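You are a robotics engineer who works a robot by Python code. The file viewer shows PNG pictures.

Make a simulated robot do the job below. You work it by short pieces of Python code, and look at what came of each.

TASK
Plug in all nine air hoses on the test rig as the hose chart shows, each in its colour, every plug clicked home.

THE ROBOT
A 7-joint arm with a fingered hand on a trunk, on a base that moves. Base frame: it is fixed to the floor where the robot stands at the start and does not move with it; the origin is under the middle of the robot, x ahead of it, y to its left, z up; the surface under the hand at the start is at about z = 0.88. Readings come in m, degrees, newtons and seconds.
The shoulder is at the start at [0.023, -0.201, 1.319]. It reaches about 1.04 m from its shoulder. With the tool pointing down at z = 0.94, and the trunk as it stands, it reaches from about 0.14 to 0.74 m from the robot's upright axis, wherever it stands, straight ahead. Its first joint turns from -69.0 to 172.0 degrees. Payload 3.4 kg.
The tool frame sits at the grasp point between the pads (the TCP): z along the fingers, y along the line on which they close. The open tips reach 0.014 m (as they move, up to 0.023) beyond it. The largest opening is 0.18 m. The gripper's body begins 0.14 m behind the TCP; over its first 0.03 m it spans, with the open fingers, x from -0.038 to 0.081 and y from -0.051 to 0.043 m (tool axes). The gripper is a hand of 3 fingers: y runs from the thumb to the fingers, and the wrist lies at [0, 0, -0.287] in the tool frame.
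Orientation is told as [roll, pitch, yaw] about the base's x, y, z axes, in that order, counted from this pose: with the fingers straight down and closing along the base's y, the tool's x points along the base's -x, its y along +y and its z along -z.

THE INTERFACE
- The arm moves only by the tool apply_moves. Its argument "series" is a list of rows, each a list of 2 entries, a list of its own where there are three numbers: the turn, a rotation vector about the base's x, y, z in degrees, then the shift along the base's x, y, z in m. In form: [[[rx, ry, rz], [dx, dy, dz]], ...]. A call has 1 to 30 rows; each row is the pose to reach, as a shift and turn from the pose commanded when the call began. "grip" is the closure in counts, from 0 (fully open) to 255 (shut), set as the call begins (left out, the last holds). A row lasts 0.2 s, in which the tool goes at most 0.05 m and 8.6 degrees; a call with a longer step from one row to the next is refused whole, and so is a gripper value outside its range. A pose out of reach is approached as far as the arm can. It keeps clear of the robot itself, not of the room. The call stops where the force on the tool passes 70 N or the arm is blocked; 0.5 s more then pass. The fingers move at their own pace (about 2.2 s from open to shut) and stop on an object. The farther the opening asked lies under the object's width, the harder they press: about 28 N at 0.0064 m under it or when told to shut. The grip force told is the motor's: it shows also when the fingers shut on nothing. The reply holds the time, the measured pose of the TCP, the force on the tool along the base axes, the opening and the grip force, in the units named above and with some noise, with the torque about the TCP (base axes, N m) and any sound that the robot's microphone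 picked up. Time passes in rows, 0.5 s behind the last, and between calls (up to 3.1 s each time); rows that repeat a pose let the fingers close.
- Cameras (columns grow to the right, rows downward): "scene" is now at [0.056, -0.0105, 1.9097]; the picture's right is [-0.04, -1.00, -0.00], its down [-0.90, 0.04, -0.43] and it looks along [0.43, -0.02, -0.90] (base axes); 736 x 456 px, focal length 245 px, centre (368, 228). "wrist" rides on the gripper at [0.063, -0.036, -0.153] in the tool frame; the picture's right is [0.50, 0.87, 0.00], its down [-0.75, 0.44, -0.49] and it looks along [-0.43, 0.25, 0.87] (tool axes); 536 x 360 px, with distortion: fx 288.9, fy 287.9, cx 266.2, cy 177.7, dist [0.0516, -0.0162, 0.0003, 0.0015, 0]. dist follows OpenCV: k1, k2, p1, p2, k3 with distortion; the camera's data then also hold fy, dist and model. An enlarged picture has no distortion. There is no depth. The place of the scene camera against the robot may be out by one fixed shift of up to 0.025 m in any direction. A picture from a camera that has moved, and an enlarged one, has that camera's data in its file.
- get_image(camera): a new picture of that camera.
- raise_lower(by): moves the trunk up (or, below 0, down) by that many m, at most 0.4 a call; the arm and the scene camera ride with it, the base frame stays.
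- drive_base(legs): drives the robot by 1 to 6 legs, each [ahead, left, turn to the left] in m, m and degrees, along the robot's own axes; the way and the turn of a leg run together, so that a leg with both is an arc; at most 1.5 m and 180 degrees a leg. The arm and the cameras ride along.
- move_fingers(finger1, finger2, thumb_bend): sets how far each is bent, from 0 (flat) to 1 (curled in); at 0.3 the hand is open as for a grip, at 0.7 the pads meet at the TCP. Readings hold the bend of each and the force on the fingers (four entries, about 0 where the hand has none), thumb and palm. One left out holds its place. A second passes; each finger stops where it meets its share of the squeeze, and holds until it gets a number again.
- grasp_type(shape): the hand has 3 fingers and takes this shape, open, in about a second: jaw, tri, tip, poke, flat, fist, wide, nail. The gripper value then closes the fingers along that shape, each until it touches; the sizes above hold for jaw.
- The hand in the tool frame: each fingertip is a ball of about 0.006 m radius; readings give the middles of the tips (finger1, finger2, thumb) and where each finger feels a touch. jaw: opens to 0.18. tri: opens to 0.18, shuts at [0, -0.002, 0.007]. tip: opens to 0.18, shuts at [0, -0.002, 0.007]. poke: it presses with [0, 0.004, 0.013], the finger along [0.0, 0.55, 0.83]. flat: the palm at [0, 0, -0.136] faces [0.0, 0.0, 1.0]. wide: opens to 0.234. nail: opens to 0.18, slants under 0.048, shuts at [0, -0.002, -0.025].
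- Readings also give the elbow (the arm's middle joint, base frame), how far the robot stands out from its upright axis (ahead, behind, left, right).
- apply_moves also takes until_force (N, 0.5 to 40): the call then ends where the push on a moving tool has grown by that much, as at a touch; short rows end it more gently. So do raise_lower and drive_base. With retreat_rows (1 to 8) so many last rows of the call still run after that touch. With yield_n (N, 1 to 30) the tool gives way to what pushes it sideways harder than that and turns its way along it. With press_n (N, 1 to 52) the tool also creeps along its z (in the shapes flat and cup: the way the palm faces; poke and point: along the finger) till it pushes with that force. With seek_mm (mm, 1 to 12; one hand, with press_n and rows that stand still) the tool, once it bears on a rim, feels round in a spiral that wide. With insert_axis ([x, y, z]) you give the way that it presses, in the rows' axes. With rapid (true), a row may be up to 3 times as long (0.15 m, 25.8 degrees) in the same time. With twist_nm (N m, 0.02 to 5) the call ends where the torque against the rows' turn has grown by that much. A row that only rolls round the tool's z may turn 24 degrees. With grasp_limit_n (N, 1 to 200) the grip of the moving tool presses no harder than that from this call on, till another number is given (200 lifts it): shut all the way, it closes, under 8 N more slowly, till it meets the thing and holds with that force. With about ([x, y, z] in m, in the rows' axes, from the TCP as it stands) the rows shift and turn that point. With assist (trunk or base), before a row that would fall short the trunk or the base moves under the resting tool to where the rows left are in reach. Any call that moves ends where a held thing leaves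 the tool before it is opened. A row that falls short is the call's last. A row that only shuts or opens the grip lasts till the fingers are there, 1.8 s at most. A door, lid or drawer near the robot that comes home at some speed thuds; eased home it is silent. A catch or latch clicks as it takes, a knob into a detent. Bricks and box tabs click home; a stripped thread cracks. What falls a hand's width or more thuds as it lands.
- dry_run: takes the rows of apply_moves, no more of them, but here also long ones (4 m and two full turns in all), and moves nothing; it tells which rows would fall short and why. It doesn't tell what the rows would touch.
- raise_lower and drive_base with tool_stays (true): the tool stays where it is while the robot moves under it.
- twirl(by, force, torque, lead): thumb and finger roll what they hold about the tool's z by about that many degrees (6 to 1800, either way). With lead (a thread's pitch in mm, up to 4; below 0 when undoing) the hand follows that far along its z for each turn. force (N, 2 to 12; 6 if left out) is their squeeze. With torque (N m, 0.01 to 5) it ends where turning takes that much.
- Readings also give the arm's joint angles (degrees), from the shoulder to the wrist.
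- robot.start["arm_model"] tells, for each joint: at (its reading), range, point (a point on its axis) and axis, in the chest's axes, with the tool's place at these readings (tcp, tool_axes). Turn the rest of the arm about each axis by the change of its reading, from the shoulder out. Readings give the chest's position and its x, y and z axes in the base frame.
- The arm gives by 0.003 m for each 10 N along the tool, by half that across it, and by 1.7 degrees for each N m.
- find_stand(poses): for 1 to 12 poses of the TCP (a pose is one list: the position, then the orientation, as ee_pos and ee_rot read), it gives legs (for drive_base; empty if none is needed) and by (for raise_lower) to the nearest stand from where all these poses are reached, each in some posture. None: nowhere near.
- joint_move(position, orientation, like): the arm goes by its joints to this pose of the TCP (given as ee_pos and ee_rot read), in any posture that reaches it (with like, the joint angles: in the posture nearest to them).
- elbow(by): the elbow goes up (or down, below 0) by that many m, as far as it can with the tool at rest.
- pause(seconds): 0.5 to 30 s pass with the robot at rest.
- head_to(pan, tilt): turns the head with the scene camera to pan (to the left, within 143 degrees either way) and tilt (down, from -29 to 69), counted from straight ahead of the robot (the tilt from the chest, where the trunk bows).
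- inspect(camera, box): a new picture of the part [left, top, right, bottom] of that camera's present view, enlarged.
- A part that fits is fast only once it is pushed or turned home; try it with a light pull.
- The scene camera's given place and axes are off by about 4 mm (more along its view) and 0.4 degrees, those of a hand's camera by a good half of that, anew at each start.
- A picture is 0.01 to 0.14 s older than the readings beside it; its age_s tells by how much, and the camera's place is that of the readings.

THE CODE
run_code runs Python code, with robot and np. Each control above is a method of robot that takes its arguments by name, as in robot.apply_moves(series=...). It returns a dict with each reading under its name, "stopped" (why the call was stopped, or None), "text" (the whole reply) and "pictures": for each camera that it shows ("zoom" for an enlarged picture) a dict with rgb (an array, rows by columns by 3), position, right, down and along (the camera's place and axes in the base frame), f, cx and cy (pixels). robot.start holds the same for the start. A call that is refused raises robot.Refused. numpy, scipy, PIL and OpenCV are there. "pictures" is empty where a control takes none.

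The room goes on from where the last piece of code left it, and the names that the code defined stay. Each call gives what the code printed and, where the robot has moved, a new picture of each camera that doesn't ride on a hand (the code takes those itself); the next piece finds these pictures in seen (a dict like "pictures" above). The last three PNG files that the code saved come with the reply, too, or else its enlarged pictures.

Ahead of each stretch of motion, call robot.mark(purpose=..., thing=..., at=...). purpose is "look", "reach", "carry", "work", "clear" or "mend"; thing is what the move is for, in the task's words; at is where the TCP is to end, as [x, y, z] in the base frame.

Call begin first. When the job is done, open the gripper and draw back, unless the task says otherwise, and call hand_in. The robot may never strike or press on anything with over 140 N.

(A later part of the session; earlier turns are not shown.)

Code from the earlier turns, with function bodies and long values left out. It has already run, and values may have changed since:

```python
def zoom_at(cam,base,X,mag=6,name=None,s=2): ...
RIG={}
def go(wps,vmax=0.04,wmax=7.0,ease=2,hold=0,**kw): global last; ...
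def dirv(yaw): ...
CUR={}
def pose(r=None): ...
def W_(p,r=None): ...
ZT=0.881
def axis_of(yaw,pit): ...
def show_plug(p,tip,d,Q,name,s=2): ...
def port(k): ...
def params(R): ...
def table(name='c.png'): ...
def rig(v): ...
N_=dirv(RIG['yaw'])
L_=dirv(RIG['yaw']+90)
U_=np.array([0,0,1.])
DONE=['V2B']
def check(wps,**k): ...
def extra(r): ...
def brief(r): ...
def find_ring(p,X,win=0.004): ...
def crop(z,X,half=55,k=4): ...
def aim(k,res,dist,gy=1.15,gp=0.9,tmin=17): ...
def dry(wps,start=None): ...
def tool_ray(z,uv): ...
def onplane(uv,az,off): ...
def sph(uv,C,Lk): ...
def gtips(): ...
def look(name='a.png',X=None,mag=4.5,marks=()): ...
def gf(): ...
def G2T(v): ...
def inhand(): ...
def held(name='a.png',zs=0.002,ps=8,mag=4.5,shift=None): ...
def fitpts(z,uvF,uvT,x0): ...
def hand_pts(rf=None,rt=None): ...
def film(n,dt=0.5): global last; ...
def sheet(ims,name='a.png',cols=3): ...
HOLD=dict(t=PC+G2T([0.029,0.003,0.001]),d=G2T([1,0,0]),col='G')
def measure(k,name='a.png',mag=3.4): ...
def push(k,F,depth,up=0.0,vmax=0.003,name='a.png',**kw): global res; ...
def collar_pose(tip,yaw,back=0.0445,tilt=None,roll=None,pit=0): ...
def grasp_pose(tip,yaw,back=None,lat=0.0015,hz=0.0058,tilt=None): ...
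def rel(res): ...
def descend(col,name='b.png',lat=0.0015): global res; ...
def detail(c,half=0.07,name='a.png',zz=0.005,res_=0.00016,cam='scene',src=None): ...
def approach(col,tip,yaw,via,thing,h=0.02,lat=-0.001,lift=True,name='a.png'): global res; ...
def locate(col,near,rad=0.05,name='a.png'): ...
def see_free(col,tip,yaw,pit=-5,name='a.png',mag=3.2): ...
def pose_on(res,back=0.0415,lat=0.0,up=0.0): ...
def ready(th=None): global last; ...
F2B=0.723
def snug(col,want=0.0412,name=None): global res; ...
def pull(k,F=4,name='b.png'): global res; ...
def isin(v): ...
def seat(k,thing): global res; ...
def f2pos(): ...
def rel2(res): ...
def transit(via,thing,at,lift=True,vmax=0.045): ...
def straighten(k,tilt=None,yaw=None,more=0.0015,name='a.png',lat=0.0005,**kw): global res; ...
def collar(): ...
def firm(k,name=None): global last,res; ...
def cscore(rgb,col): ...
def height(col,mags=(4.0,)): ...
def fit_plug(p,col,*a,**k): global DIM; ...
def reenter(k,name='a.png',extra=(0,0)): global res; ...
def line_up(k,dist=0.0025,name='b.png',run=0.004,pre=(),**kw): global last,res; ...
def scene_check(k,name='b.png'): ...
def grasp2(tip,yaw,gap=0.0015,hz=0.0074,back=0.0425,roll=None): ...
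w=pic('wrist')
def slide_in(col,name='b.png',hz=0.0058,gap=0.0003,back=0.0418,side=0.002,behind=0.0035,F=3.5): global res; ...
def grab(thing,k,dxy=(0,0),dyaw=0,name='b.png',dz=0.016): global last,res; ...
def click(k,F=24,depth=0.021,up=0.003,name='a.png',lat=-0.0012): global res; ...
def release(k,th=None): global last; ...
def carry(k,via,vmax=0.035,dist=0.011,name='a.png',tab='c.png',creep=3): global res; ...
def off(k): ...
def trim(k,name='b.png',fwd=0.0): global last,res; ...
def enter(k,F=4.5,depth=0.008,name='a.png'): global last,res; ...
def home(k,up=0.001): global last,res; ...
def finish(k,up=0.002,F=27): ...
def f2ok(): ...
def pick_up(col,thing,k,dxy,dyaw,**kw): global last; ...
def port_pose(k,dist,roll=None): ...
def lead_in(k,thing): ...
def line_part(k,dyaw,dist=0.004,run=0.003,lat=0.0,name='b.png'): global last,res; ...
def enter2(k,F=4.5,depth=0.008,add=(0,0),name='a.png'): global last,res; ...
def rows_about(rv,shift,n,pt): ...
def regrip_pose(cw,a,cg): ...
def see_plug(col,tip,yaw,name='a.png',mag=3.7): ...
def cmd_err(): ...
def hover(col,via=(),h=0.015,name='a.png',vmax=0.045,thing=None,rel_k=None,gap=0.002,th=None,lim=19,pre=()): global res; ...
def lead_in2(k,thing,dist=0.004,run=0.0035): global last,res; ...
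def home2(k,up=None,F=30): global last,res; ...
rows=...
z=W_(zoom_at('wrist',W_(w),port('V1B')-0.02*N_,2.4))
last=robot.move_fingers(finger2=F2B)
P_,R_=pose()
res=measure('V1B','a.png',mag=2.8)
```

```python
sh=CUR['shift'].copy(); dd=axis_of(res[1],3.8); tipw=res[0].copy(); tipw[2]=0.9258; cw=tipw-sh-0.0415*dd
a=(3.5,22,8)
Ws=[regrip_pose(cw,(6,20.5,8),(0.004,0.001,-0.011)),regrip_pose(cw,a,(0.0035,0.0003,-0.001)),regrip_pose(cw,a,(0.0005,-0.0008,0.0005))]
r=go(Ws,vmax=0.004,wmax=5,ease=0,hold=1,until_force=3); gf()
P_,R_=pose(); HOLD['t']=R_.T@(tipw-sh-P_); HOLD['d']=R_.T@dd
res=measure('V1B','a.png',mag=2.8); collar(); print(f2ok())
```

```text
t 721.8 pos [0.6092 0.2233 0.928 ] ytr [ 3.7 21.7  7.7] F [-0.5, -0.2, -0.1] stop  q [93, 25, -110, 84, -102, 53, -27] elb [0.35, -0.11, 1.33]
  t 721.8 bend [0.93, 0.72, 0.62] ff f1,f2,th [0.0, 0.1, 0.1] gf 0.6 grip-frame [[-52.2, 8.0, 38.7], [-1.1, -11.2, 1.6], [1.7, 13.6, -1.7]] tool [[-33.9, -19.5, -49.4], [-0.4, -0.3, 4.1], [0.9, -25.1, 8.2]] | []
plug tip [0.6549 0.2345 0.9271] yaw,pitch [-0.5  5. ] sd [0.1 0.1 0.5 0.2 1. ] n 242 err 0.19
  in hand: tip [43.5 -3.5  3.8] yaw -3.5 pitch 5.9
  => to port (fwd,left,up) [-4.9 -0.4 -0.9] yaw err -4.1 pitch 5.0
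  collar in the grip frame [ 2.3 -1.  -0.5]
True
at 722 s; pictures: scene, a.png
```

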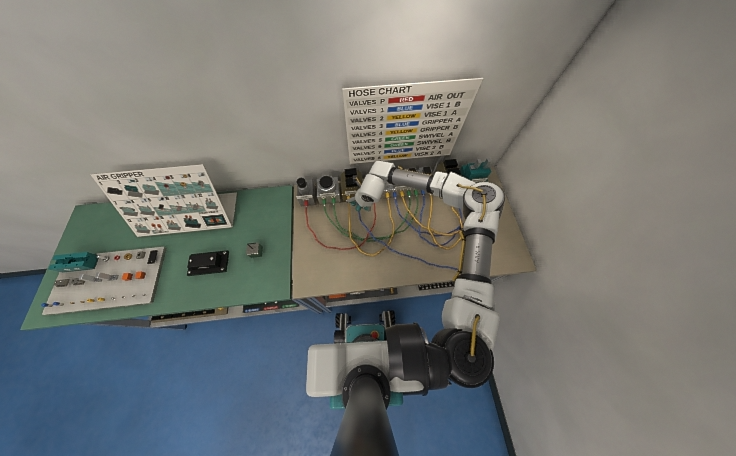

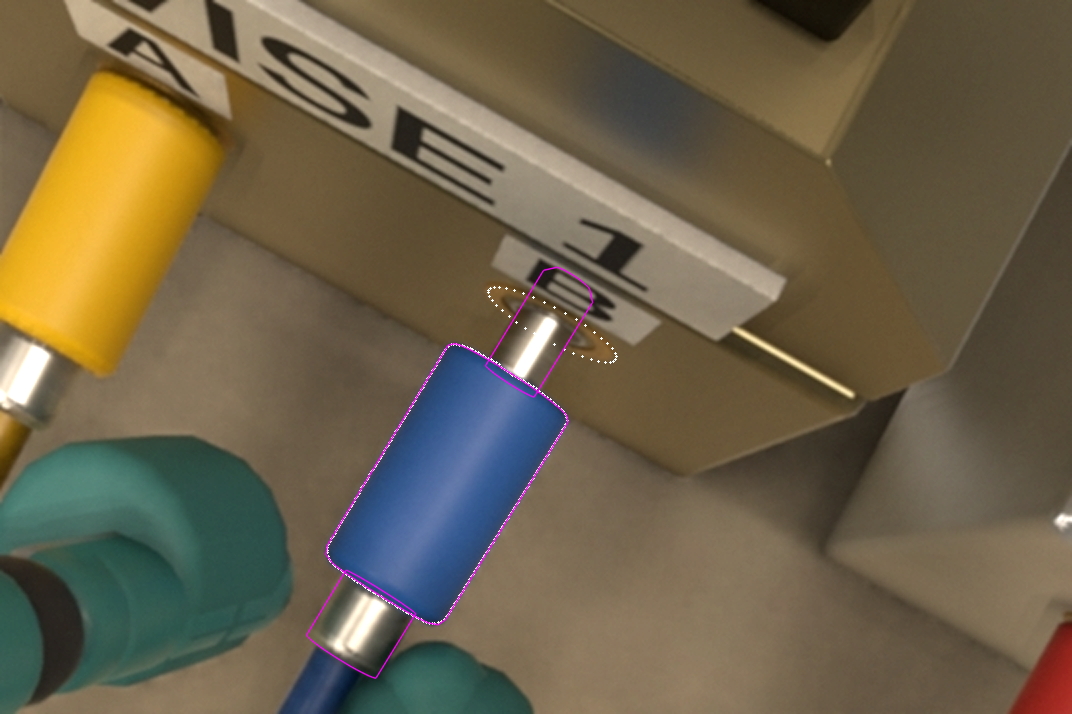

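```python
d=N_*0.0017-U_*0.0013-L_*0.0005
last=robot.apply_moves(series=[[[0,0,0],d.round(5).tolist()]]*2); brief(last); gf()
P_,R_=pose(); HOLD['t']=R_.T@(res[0]-CUR['shift']-P_)
res=measure('V1B','b.png',mag=2.8); c=collar(); v=off('V1B')
if -0.0005<c[0]<0.0018 and -0.001<c[2]+0.6*v[2]<0.0015 and f2ok():
    robot.mark(purpose='work',thing='blue hose, plug for VISE 1 B',at=(pose()[0]+N_*0.012).tolist())
    last=robot.move_fingers(thumb_bend=0.72); gf(); res=measure('V1B','a.png',mag=2.8); c=collar()
```

```text
t 722.3 pos [0.611  0.223  0.9257] ytr [ 3.7 21.7  7.7] F [-0.3, 0.7, -0.2] stop  q [92, 25, -110, 83, -102, 53, -28] elb [0.35, -0.11, 1.32]
  t 722.3 bend [0.93, 0.72, 0.62] ff f1,f2,th [0.0, 0.5, 0.0] gf 0.5 grip-frame [[-52.2, 8.0, 38.7], [-1.1, -11.2, 1.6], [1.7, 13.6, -1.7]] tool [[-33.9, -19.5, -49.4], [-0.4, -0.3, 4.1], [0.9, -25.1, 8.2]] | ['touch: [-, [0.0024, -0.0039, 0.0063], -]']
plug tip [0.6544 0.2342 0.9261] yaw,pitch [-0.4  4.9] sd [0.1 0.1 0.6 0.2 1. ] n 232 err 0.25
  in hand: tip [41.2 -3.2  5. ] yaw -3.4 pitch 5.7
  => to port (fwd,left,up) [-4.4 -0.1  0.1] yaw err -3.9 pitch 4.9
  collar in the grip frame [-0.  -0.8  0.9]
  t 723.3 bend [0.93, 0.72, 0.68] ff f1,f2,th [0.0, 5.9, 7.5] gf 6.7 grip-frame [[-52.2, 8.0, 38.7], [0.7, -14.2, 2.8], [1.4, 2.5, -2.7]] tool [[-33.9, -19.5, -49.4], [1.7, 2.7, 3.7], [0.3, -14.0, 9.0]] | ['touch: [-, [-0.0006, -0.001, 0.0062], [0.0028, -0.0119, 0.0092]]']
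plug tip [0.6546 0.2337 0.9269] yaw,pitch [5.9 5.5] sd [0.1 0.1 0.5 0.2 1.1] n 202 err 0.18
  in hand: tip [41.6 -4.1  4.8] yaw 2.8 pitch 5.5
  => to port (fwd,left,up) [-4.6  0.4 -0.7] yaw err 2.3 pitch 5.5
  collar in the grip frame [ 0.4 -6.1  0.8]
at 723 s; pictures: scene, b.png, a.png
```

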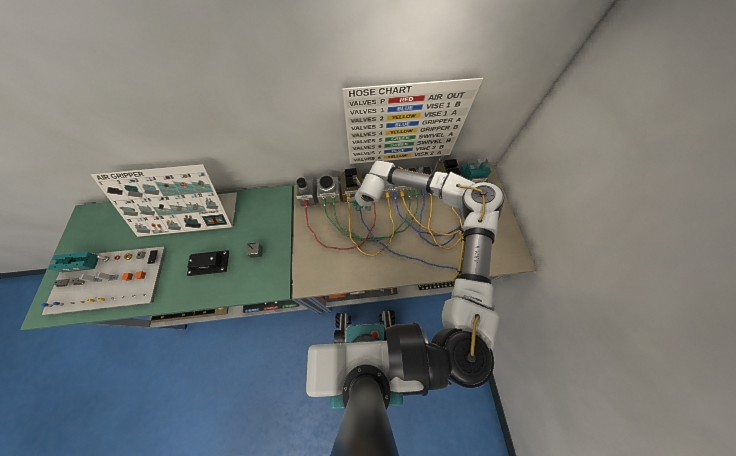

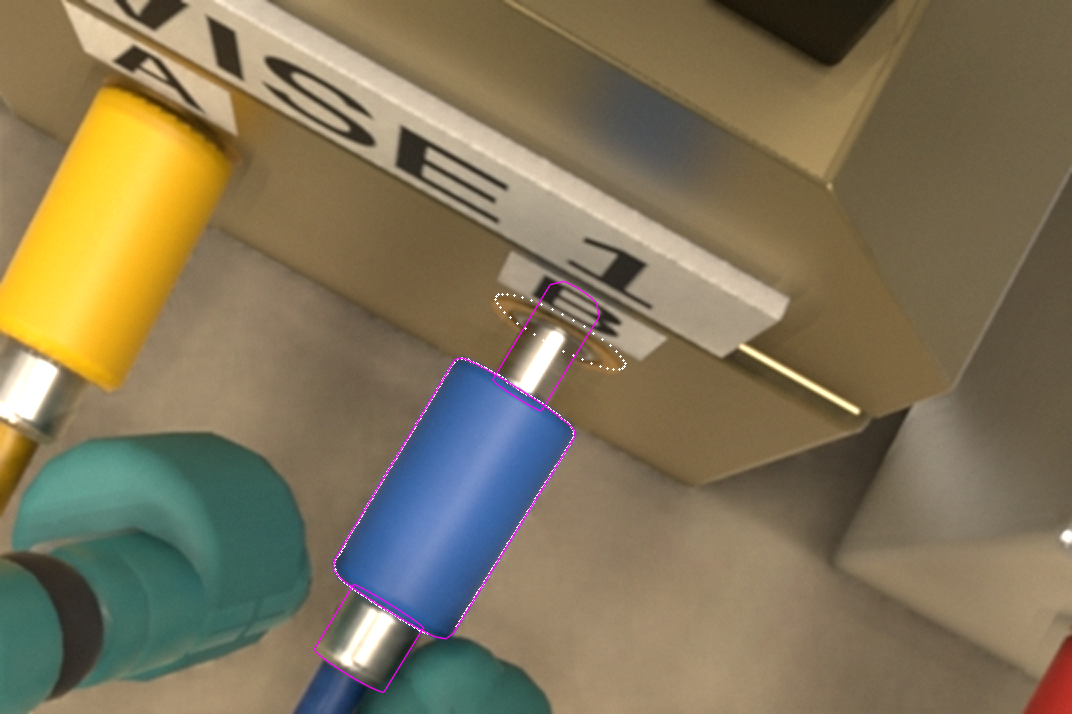

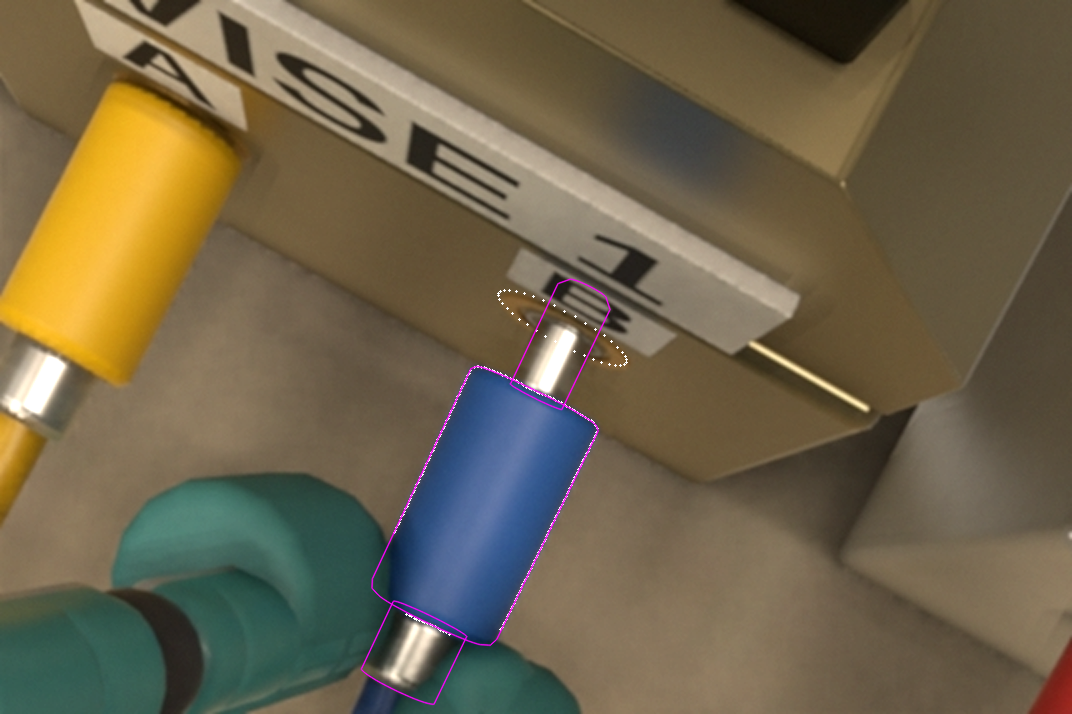

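```python
def home2(k,up=None,F=30):
    "the nipple is in: square the plug, firm the pinch, press home, pull"
    global res,last
    d=L_*(0.0018+0.03*np.radians(res[1]-RIG['yaw']))+U_*(0.025*np.radians(res[2]))+N_*0.0015
    last=robot.apply_moves(series=[[[0,0,0],d.round(5).tolist()]],grasp_limit_n=200); brief(last)
    c=firm(k,'c.png'); v=rig(port(k)-res[0]); hc=c[2]+0.8*v[2]; print('  collar height with the tip on the axis %.1f'%(hc*1e3))
    if abs(hc+0.0003)>0.0022 or last['finger forces'][1]<6 or v[0]>-0.003 or c[1]<-0.0125: print('GRIP DOUBTFUL'); return False
    ye=res[1]-RIG['yaw']; res=(res[0],RIG['yaw']+0.7*(ye-1.5),0.6*res[2])
    if up is None: up=float(np.clip(0.002+hc,-0.0005,0.004))
    return finish(k,up=up,F=F)
print(home2('V1B')); print(DONE)
```

```text
t 724.1 pos [0.611  0.2251 0.9285] ytr [ 3.8 21.6  7.8] F [-1.8, 0.7, -0.5] stop  q [93, 25, -110, 83, -102, 53, -28] elb [0.35, -0.11, 1.32]
  t 725.2 bend [0.93, 0.71, 0.69] ff f1,f2,th [0.0, 9.3, 10.6] gf 10.2 grip-frame [[-52.2, 8.0, 38.7], [0.6, -18.0, 1.5], [0.6, -2.4, -2.8]] tool [[-33.9, -19.5, -49.4], [1.1, 6.5, 4.8], [-0.5, -9.1, 8.8]] | ['touch: [-, [0.0007, 0.003, 0.0056], [0.002, -0.007, 0.0087]]']
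plug tip [0.6548 0.2334 0.9272] yaw,pitch [7.2 3.2] sd [0.1 0.1 0.5 0.2 1.1] n 194 err 0.22
  in hand: tip [42.1 -7.4  2.1] yaw 3.9 pitch 3.1
  => to port (fwd,left,up) [-4.8  0.7 -1. ] yaw err 3.7 pitch 3.2
  collar in the grip frame [  0.7 -10.2  -0.1]
  collar height with the tip on the axis -0.9
t 728.2 pos [0.6166 0.2275 0.9314] ytr [ 4.2 20.9  7.9] F [-12.1, -1.2, 2.9] stop stopped in row 9: the force on the tool changed by as much a q [92, 24, -109, 80, -100, 54, -31] elb [0.35, -0.1, 1.32]
  >> heard: snap
  t 728.2 bend [0.93, 0.71, 0.69] ff f1,f2,th [0.0, 13.8, 16.4] gf 14.6 grip-frame [[-52.2, 8.0, 38.7], [-0.4, -15.4, 1.6], [1.0, -0.6, -1.7]] tool [[-33.9, -19.5, -49.4], [0.2, 3.9, 4.4], [0.3, -10.9, 8.0]] | ['touch: [-, [0.0001, 0.0009, 0.0063], [0.0023, -0.0088, 0.0087]]']
plug tip [0.6598 0.2335 0.926 ] yaw,pitch [2.4 1.2] sd [0.1 0.1 0.6 0.2 1.3] n 180 err 0.18
  in hand: tip [40.8 -9.5  0.6] yaw -1.6 pitch 2.6
  => to port (fwd,left,up) [-9.8  0.9  0.2] yaw err -1.1 pitch 1.2
t 729.3 pos [0.6162 0.2258 0.9307] ytr [ 3.5 22.3  8. ] F [7.4, 0.6, 0.4] stop  q [92, 25, -110, 83, -102, 53, -27] elb [0.35, -0.11, 1.33]
  >> mean force: [6.52, 1.07, 0.92]
  t 729.3 bend [0.93, 0.72, 0.69] ff f1,f2,th [0.1, 11.0, 11.9] gf 11.5 grip-frame [[-52.2, 8.0, 38.7], [1.6, -15.0, 2.7], [1.0, -0.6, -1.7]] tool [[-33.9, -19.5, -49.4], [2.5, 3.5, 4.1], [0.3, -10.9, 8.0]] | ['touch: [-, [0.0012, -0.0001, 0.0075], [0.0005, -0.0077, 0.0087]]']
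plug tip [0.6614 0.2339 0.9262] yaw,pitch [4.2 1.3] sd [0.1 0.1 0.6 0.2 1.2] n 190 err 0.14
  in hand: tip [42.8 -6.9  0.1] yaw 0.9 pitch 0.9
  => to port (fwd,left,up) [-11.4   0.6   0. ] yaw err 0.6 pitch 1.3
depth after pull 11.4 mm force [7.4, 0.6, 0.4]
True
['V2B', '6', 'V2A', '8', '7', '5', '3', 'GA', 'P', 'SB', 'SA', 'AIR', 'GB', '4', 'V1A', '2', 'V1B']
at 729 s; pictures: scene, c.png, b.png, a.png
```

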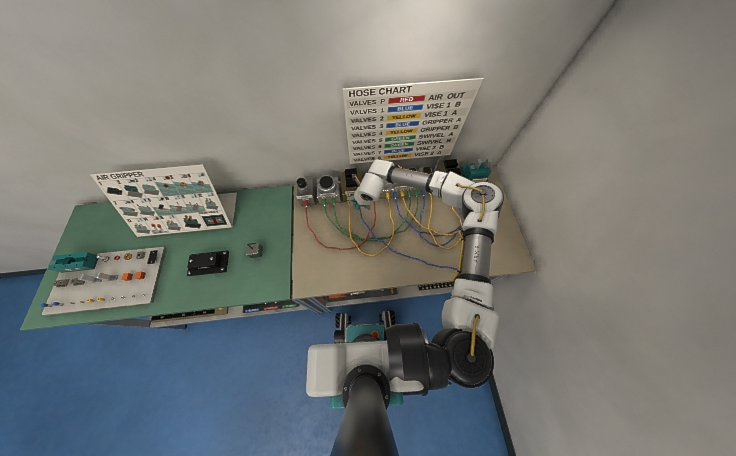

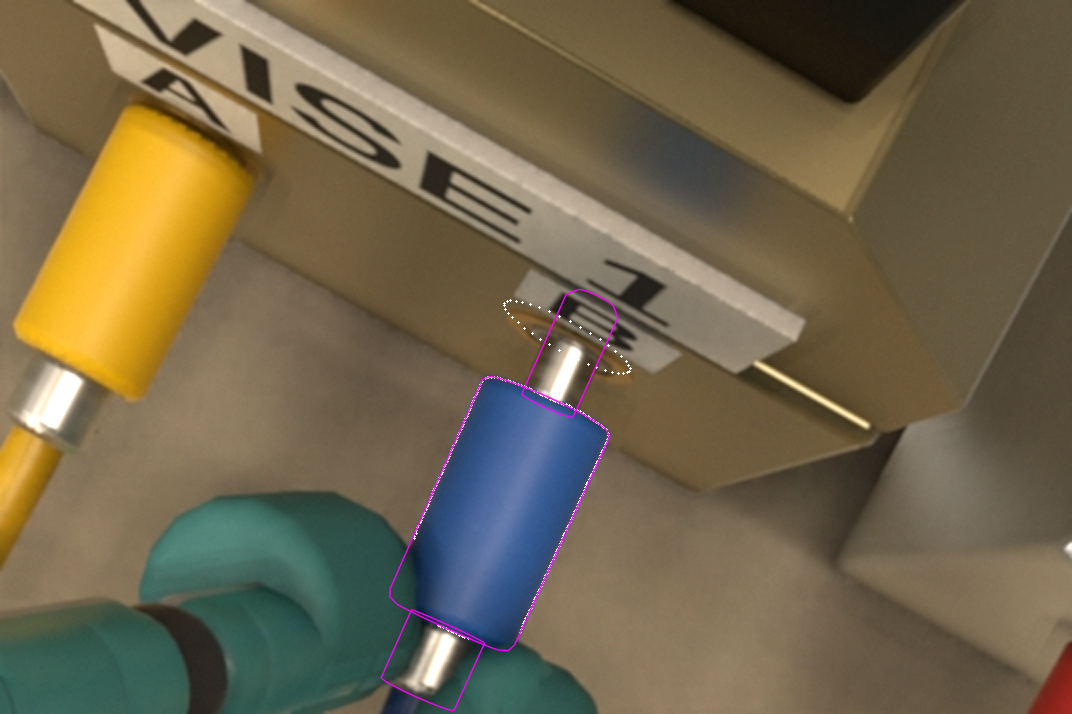

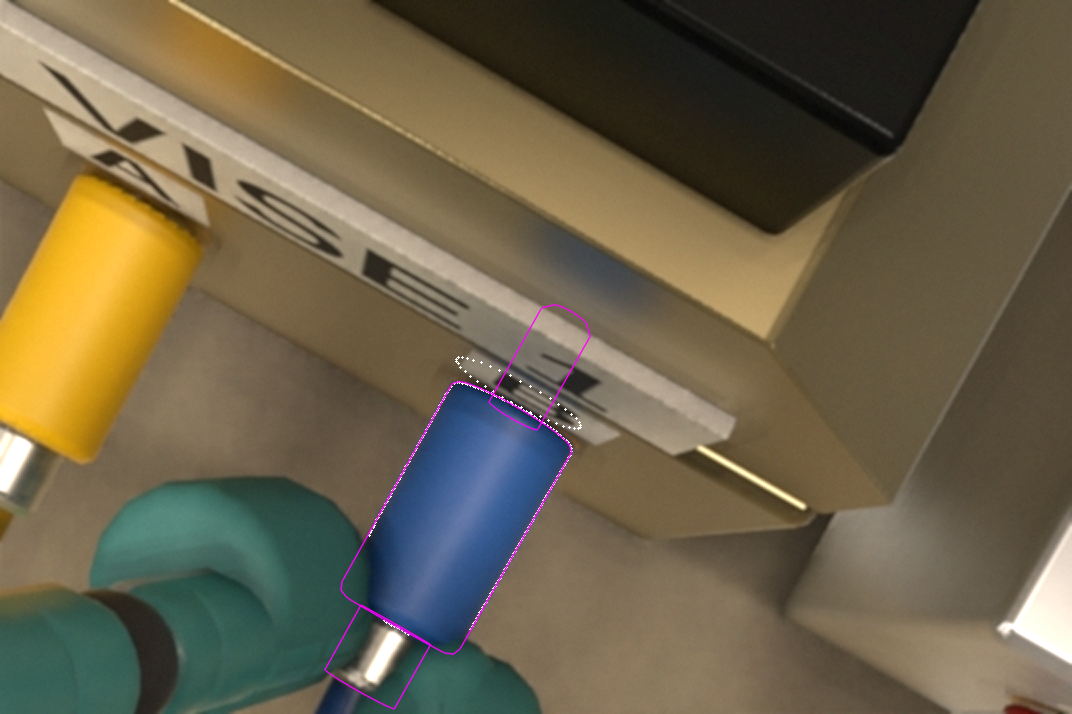

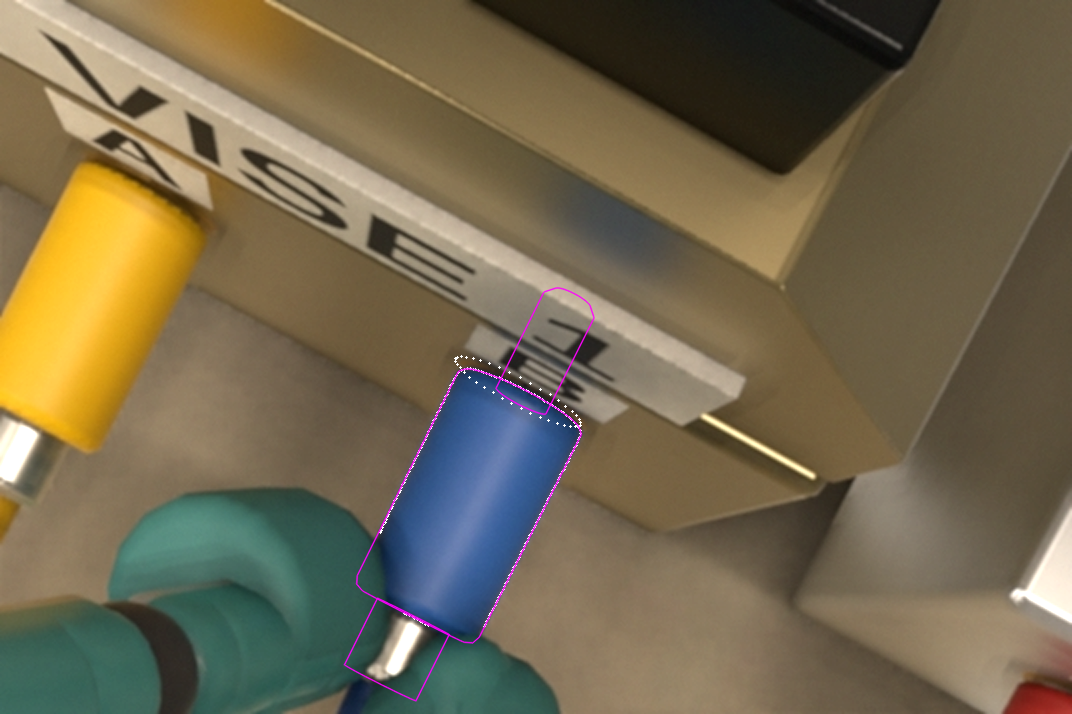

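```python
table('c.png'); detail((0.28,-0.17),0.09,'b.png')
```

```text
at 729 s; pictures: c.png, b.png
```

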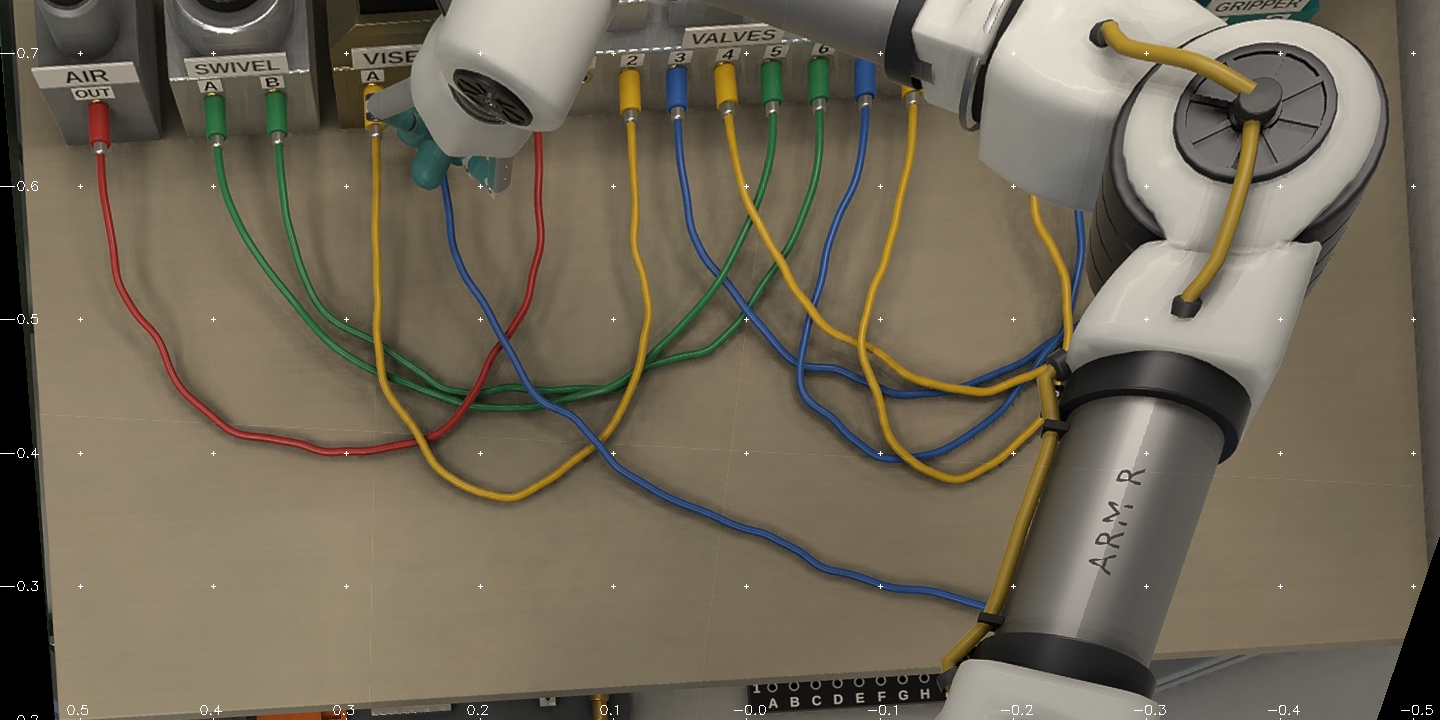

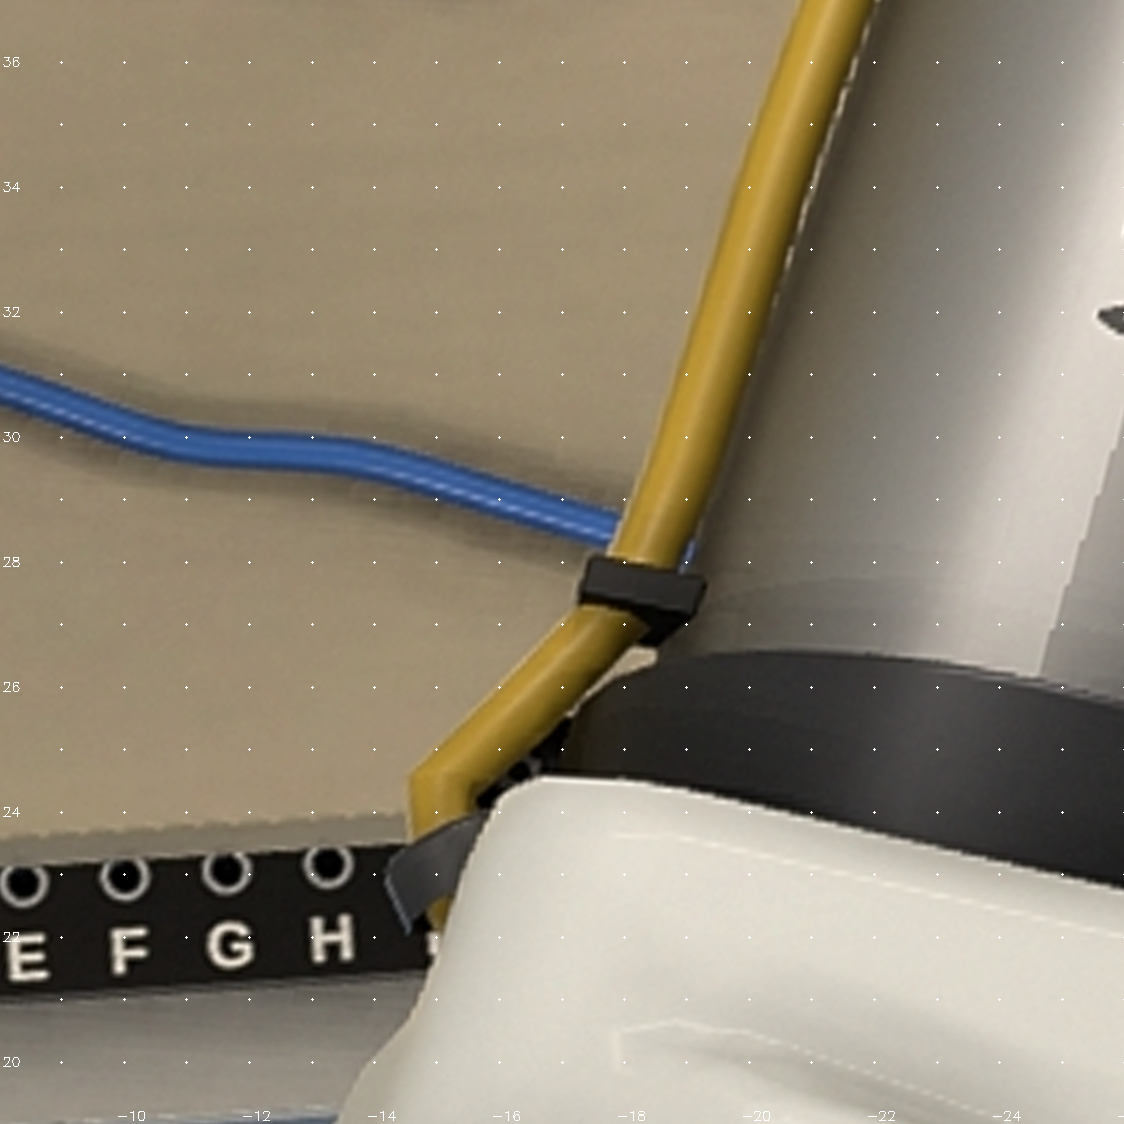

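```python
res=(np.array([0.270,-0.248,0.8884]),-102.0,0.0)
P_,R_=pose(); a0=tuple(params(R_)); G,a=grasp2(res[0],res[1],gap=0.002,hz=0.0074+0.025,back=0.048)
wps=[(P_-N_*0.008+U_*0.022-L_*0.002,a0),(np.array([0.555,0.195,0.98]),(-5,24,8)),(np.array([0.40,-0.005,0.98]),(-58,24,12)),(G+[0.012,0.03,0.025],(-96,25,16)),(G,a)]
if check(wps+[grasp2(res[0],res[1])],vmax=0.045):
    release('V1B'); robot.mark(purpose='reach',thing='blue hose, plug for VALVES 1',at=grasp2(res[0],res[1])[0].tolist())
    r=go(wps,vmax=0.045,hold=1,grasp_limit_n=19); gf(); HOLD['col']='B'
    res=see_plug('B',res[0],res[1],name='a.png',mag=2.6); res=see_plug('B',res[0],res[1],name='a.png',mag=2.6); rel2(res); print(f2ok())
```

```text
19 rows; face room 19 mm; every row is in reach
  t 730.7 bend [0.93, 0.72, 0.62] ff f1,f2,th [0.0, 0.2, 0.0] gf 0.2 grip-frame [[-52.2, 8.0, 38.7], [1.6, -15.0, 2.7], [0.4, 14.8, -1.8]] tool [[-33.9, -19.5, -49.4], [2.5, 3.5, 4.1], [-0.3, -26.3, 7.8]] | []
t 735.1 pos [ 0.2682 -0.1972  0.9147] ytr [-101.7   25.    17.1] F [0.1, 0.0, -1.2] stop  q [94, 81, -121, 137, -133, 91, 78] elb [0.07, -0.35, 1.31]
  t 735.1 bend [0.93, 0.72, 0.62] ff f1,f2,th [0.0, 0.1, 0.0] gf 0.1 grip-frame [[-52.2, 8.0, 38.7], [-0.5, -11.9, 2.4], [1.4, 13.9, -2.4]] tool [[-33.9, -19.5, -49.4], [0.4, 0.4, 3.6], [0.4, -25.4, 8.7]] | []
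plug tip [ 0.2663 -0.2537  0.8882] yaw,pitch [-105.3   -0.9] sd [0.1 0.1 0.4 0.2 0.6] n 263 err 0.13
plug tip [ 0.2663 -0.2537  0.8883] yaw,pitch [-105.3   -0.8] sd [0.1 0.1 0.4 0.2 0.6] n 262 err 0.12
  vs finger2: tip ahead 53.4, axis left 12.2 (10.3 = touch), collar above -22.3; f2 height 29.9
True
at 735 s; pictures: scene, a.png
```

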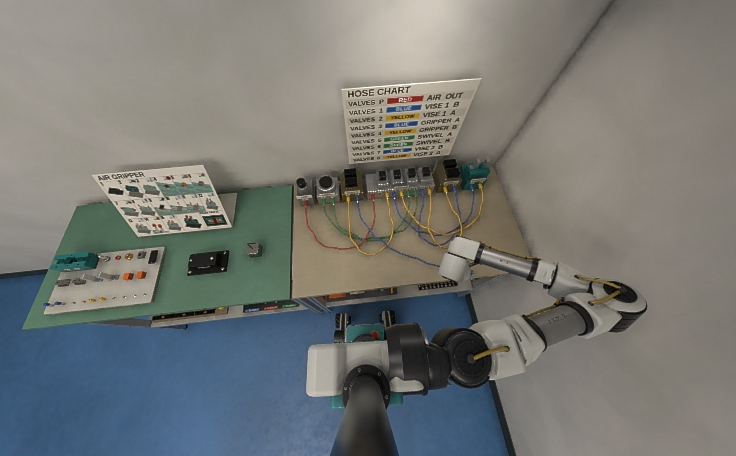

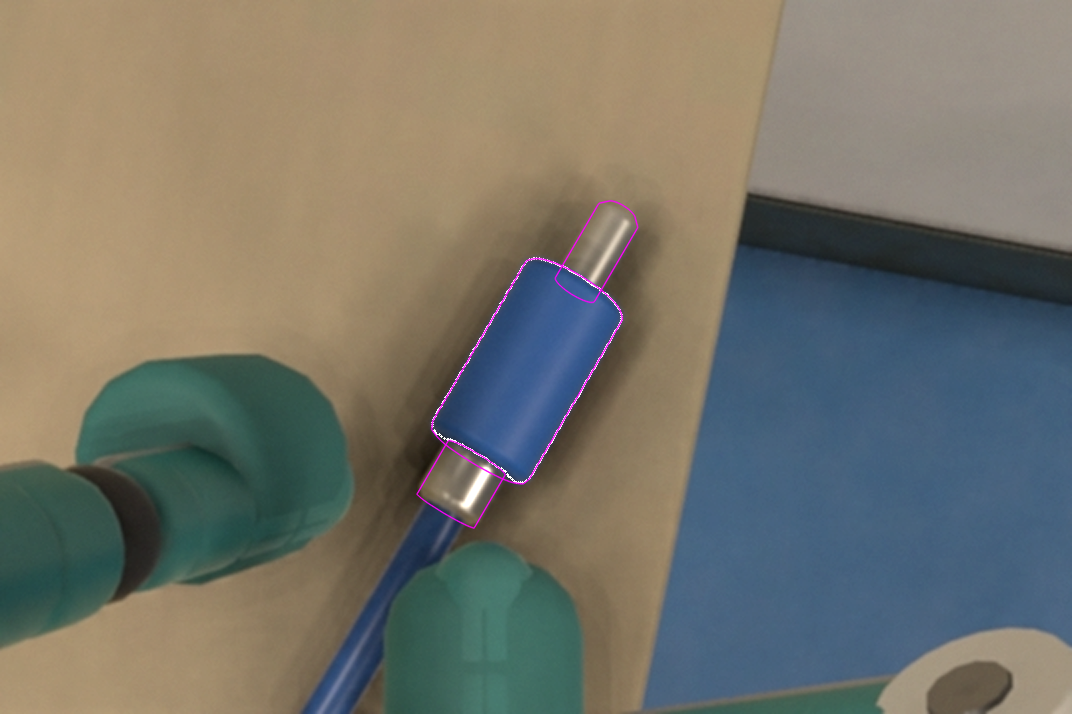

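```python
ok=slide_in('B',hz=0.0042,back=0.042,name='a.png',F=3); print(ok)
h=f2pos()[2]-ZT; v=res[0]-f2pos()
if last['finger forces'][1]<1.0 and 0.0048<h<0.0063 and 0.0411<v@dirv(res[1])<0.0435 and v@dirv(res[1]+90)<0.0135:
    ok=grab('blue hose, plug for VALVES 1','1',(0.005,0.0),3,dz=0.018); print(ok)
```

```text
t 737.2 pos [ 0.2662 -0.2083  0.8908] ytr [-105.3   25.4   16.8] F [-0.3, -0.9, 1.2] stop  q [91, 80, -122, 133, -134, 89, 81] elb [0.08, -0.35, 1.31]
  t 737.2 bend [0.93, 0.72, 0.62] ff f1,f2,th [0.0, 0.3, 0.1] gf 0.5 grip-frame [[-52.2, 8.0, 38.7], [-0.5, -11.9, 2.4], [1.4, 13.9, -2.4]] tool [[-33.9, -19.5, -49.4], [0.4, 0.4, 3.6], [0.4, -25.4, 8.7]] | []
plug tip [ 0.2662 -0.2528  0.8883] yaw,pitch [-105.1   -0.9] sd [0.1 0.1 0.3 0.2 0.6] n 249 err 0.18
  in hand: tip [40.2 -1.  -2.8] yaw -0.1 pitch -4.3
  vs finger2: tip ahead 41.3, axis left 10.9 (10.3 = touch), collar above 1.6; f2 height 6.0
True
  t 738.2 bend [0.93, 0.72, 0.68] ff f1,f2,th [0.0, 6.2, 6.8] gf 6.1 grip-frame [[-52.2, 8.0, 38.7], [-1.4, -13.7, 2.6], [0.7, 2.2, -2.6]] tool [[-33.9, -19.5, -49.4], [-0.3, 2.2, 3.1], [-0.3, -13.7, 8.7]] | ['touch: [-, [-0.0003, -0.0013, 0.0069], [0.0009, -0.0104, 0.0092]]']
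t 739.4 pos [ 0.2707 -0.2094  0.9087] ytr [-102.2   25.4   14.1] F [-0.5, 0.4, 0.0] stop  q [94, 82, -120, 133, -130, 90, 73] elb [0.07, -0.35, 1.32]
  t 739.4 bend [0.93, 0.72, 0.68] ff f1,f2,th [0.0, 6.6, 6.2] gf 6.7 grip-frame [[-52.2, 8.0, 38.7], [-2.0, -13.5, 1.3], [0.7, 2.2, -2.6]] tool [[-33.9, -19.5, -49.4], [-1.4, 2.0, 4.0], [-0.3, -13.7, 8.7]] | ['touch: [-, [-0.0005, -0.0019, 0.0067], [0.0006, -0.0115, 0.0089]]']
plug tip [ 0.262  -0.2521  0.9059] yaw,pitch [-111.6    1.1] sd [0.1 0.1 0.4 0.2 1.1] n 199 err 0.05
  in hand: tip [ 41.  -11.7   0.2] yaw -8.8 pitch -0.1
  collar in the grip frame [ 0.  -5.3  0.2]
True
at 739 s; pictures: scene, a.png, b.png
```

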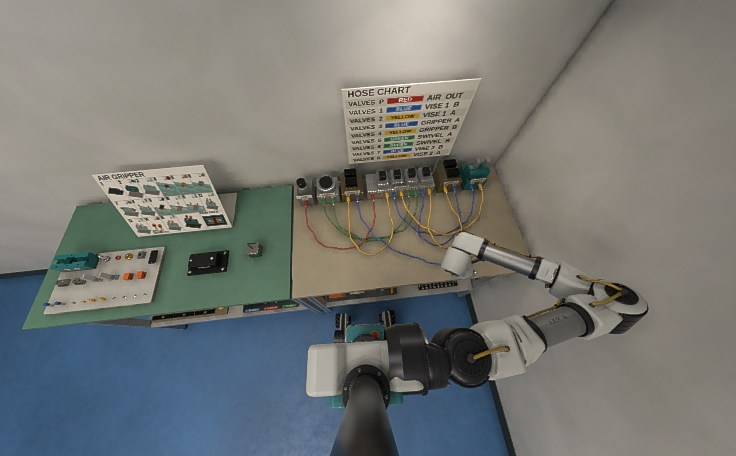

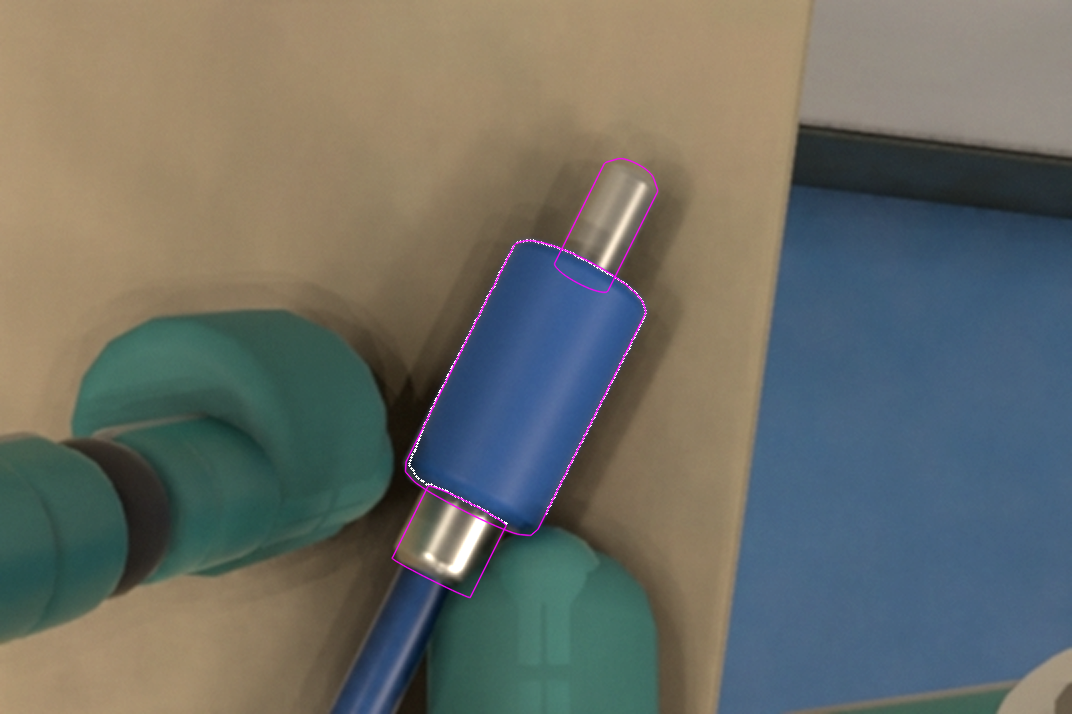

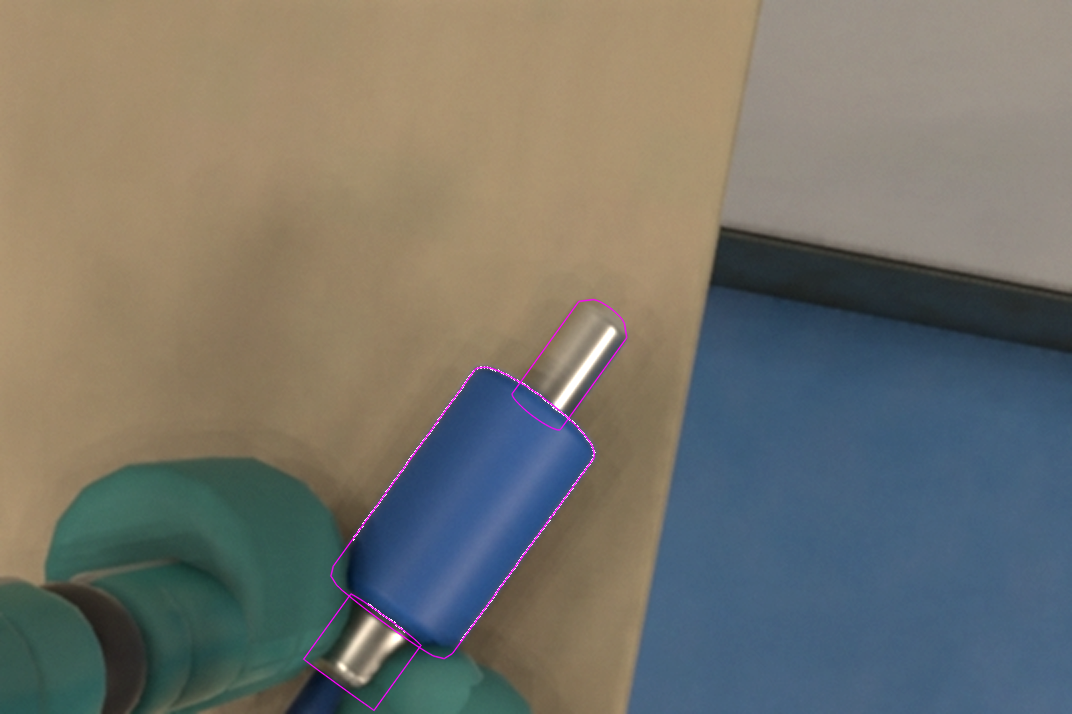

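```python
ok=carry('1',[(0.36,-0.203,0.950,-77,4),(0.462,-0.152,0.968,-46,6),(0.527,-0.060,0.970,-17,6),(0.548,0.045,0.964,4,4),(0.560,0.103,0.949,12,0)],vmax=0.033,creep=2.5); print(ok)
```

```text
22 rows; face room 28 mm; every row is in reach
t 744.3 pos [0.6037 0.1171 0.9304] ytr [12.3 20.7  8. ] F [0.0, -0.1, -1.0] stop  q [96, 39, -116, 87, -91, 46, -52] elb [0.3, -0.19, 1.34]
  t 744.3 bend [0.93, 0.72, 0.68] ff f1,f2,th [0.0, 6.7, 6.3] gf 6.1 grip-frame [[-52.2, 8.0, 38.7], [-2.0, -13.5, 1.3], [0.7, 2.2, -2.6]] tool [[-33.9, -19.5, -49.4], [-1.4, 2.0, 4.0], [-0.3, -13.7, 8.7]] | ['touch: [-, [-0.0004, -0.0018, 0.0069], [-0.0009, -0.0101, 0.0091]]']
  rings ['1'] camera shift [ 1.3 -0.5  0. ] res [ 0. -0.]
plug tip [0.6473 0.1273 0.9242] yaw,pitch [ 4.8 -0.6] sd [0.1 0.1 0.5 0.2 1.1] n 186 err 0.19
  in hand: tip [ 41.5 -10.9   0.2] yaw -7.5 pitch 1.7
  => to port (fwd,left,up) [ 9.1 -0.2  2. ] yaw err 1.2 pitch -0.6
  collar in the grip frame [ 0.3 -5.5 -1. ]
True
at 744 s; pictures: scene, c.png, a.png
```

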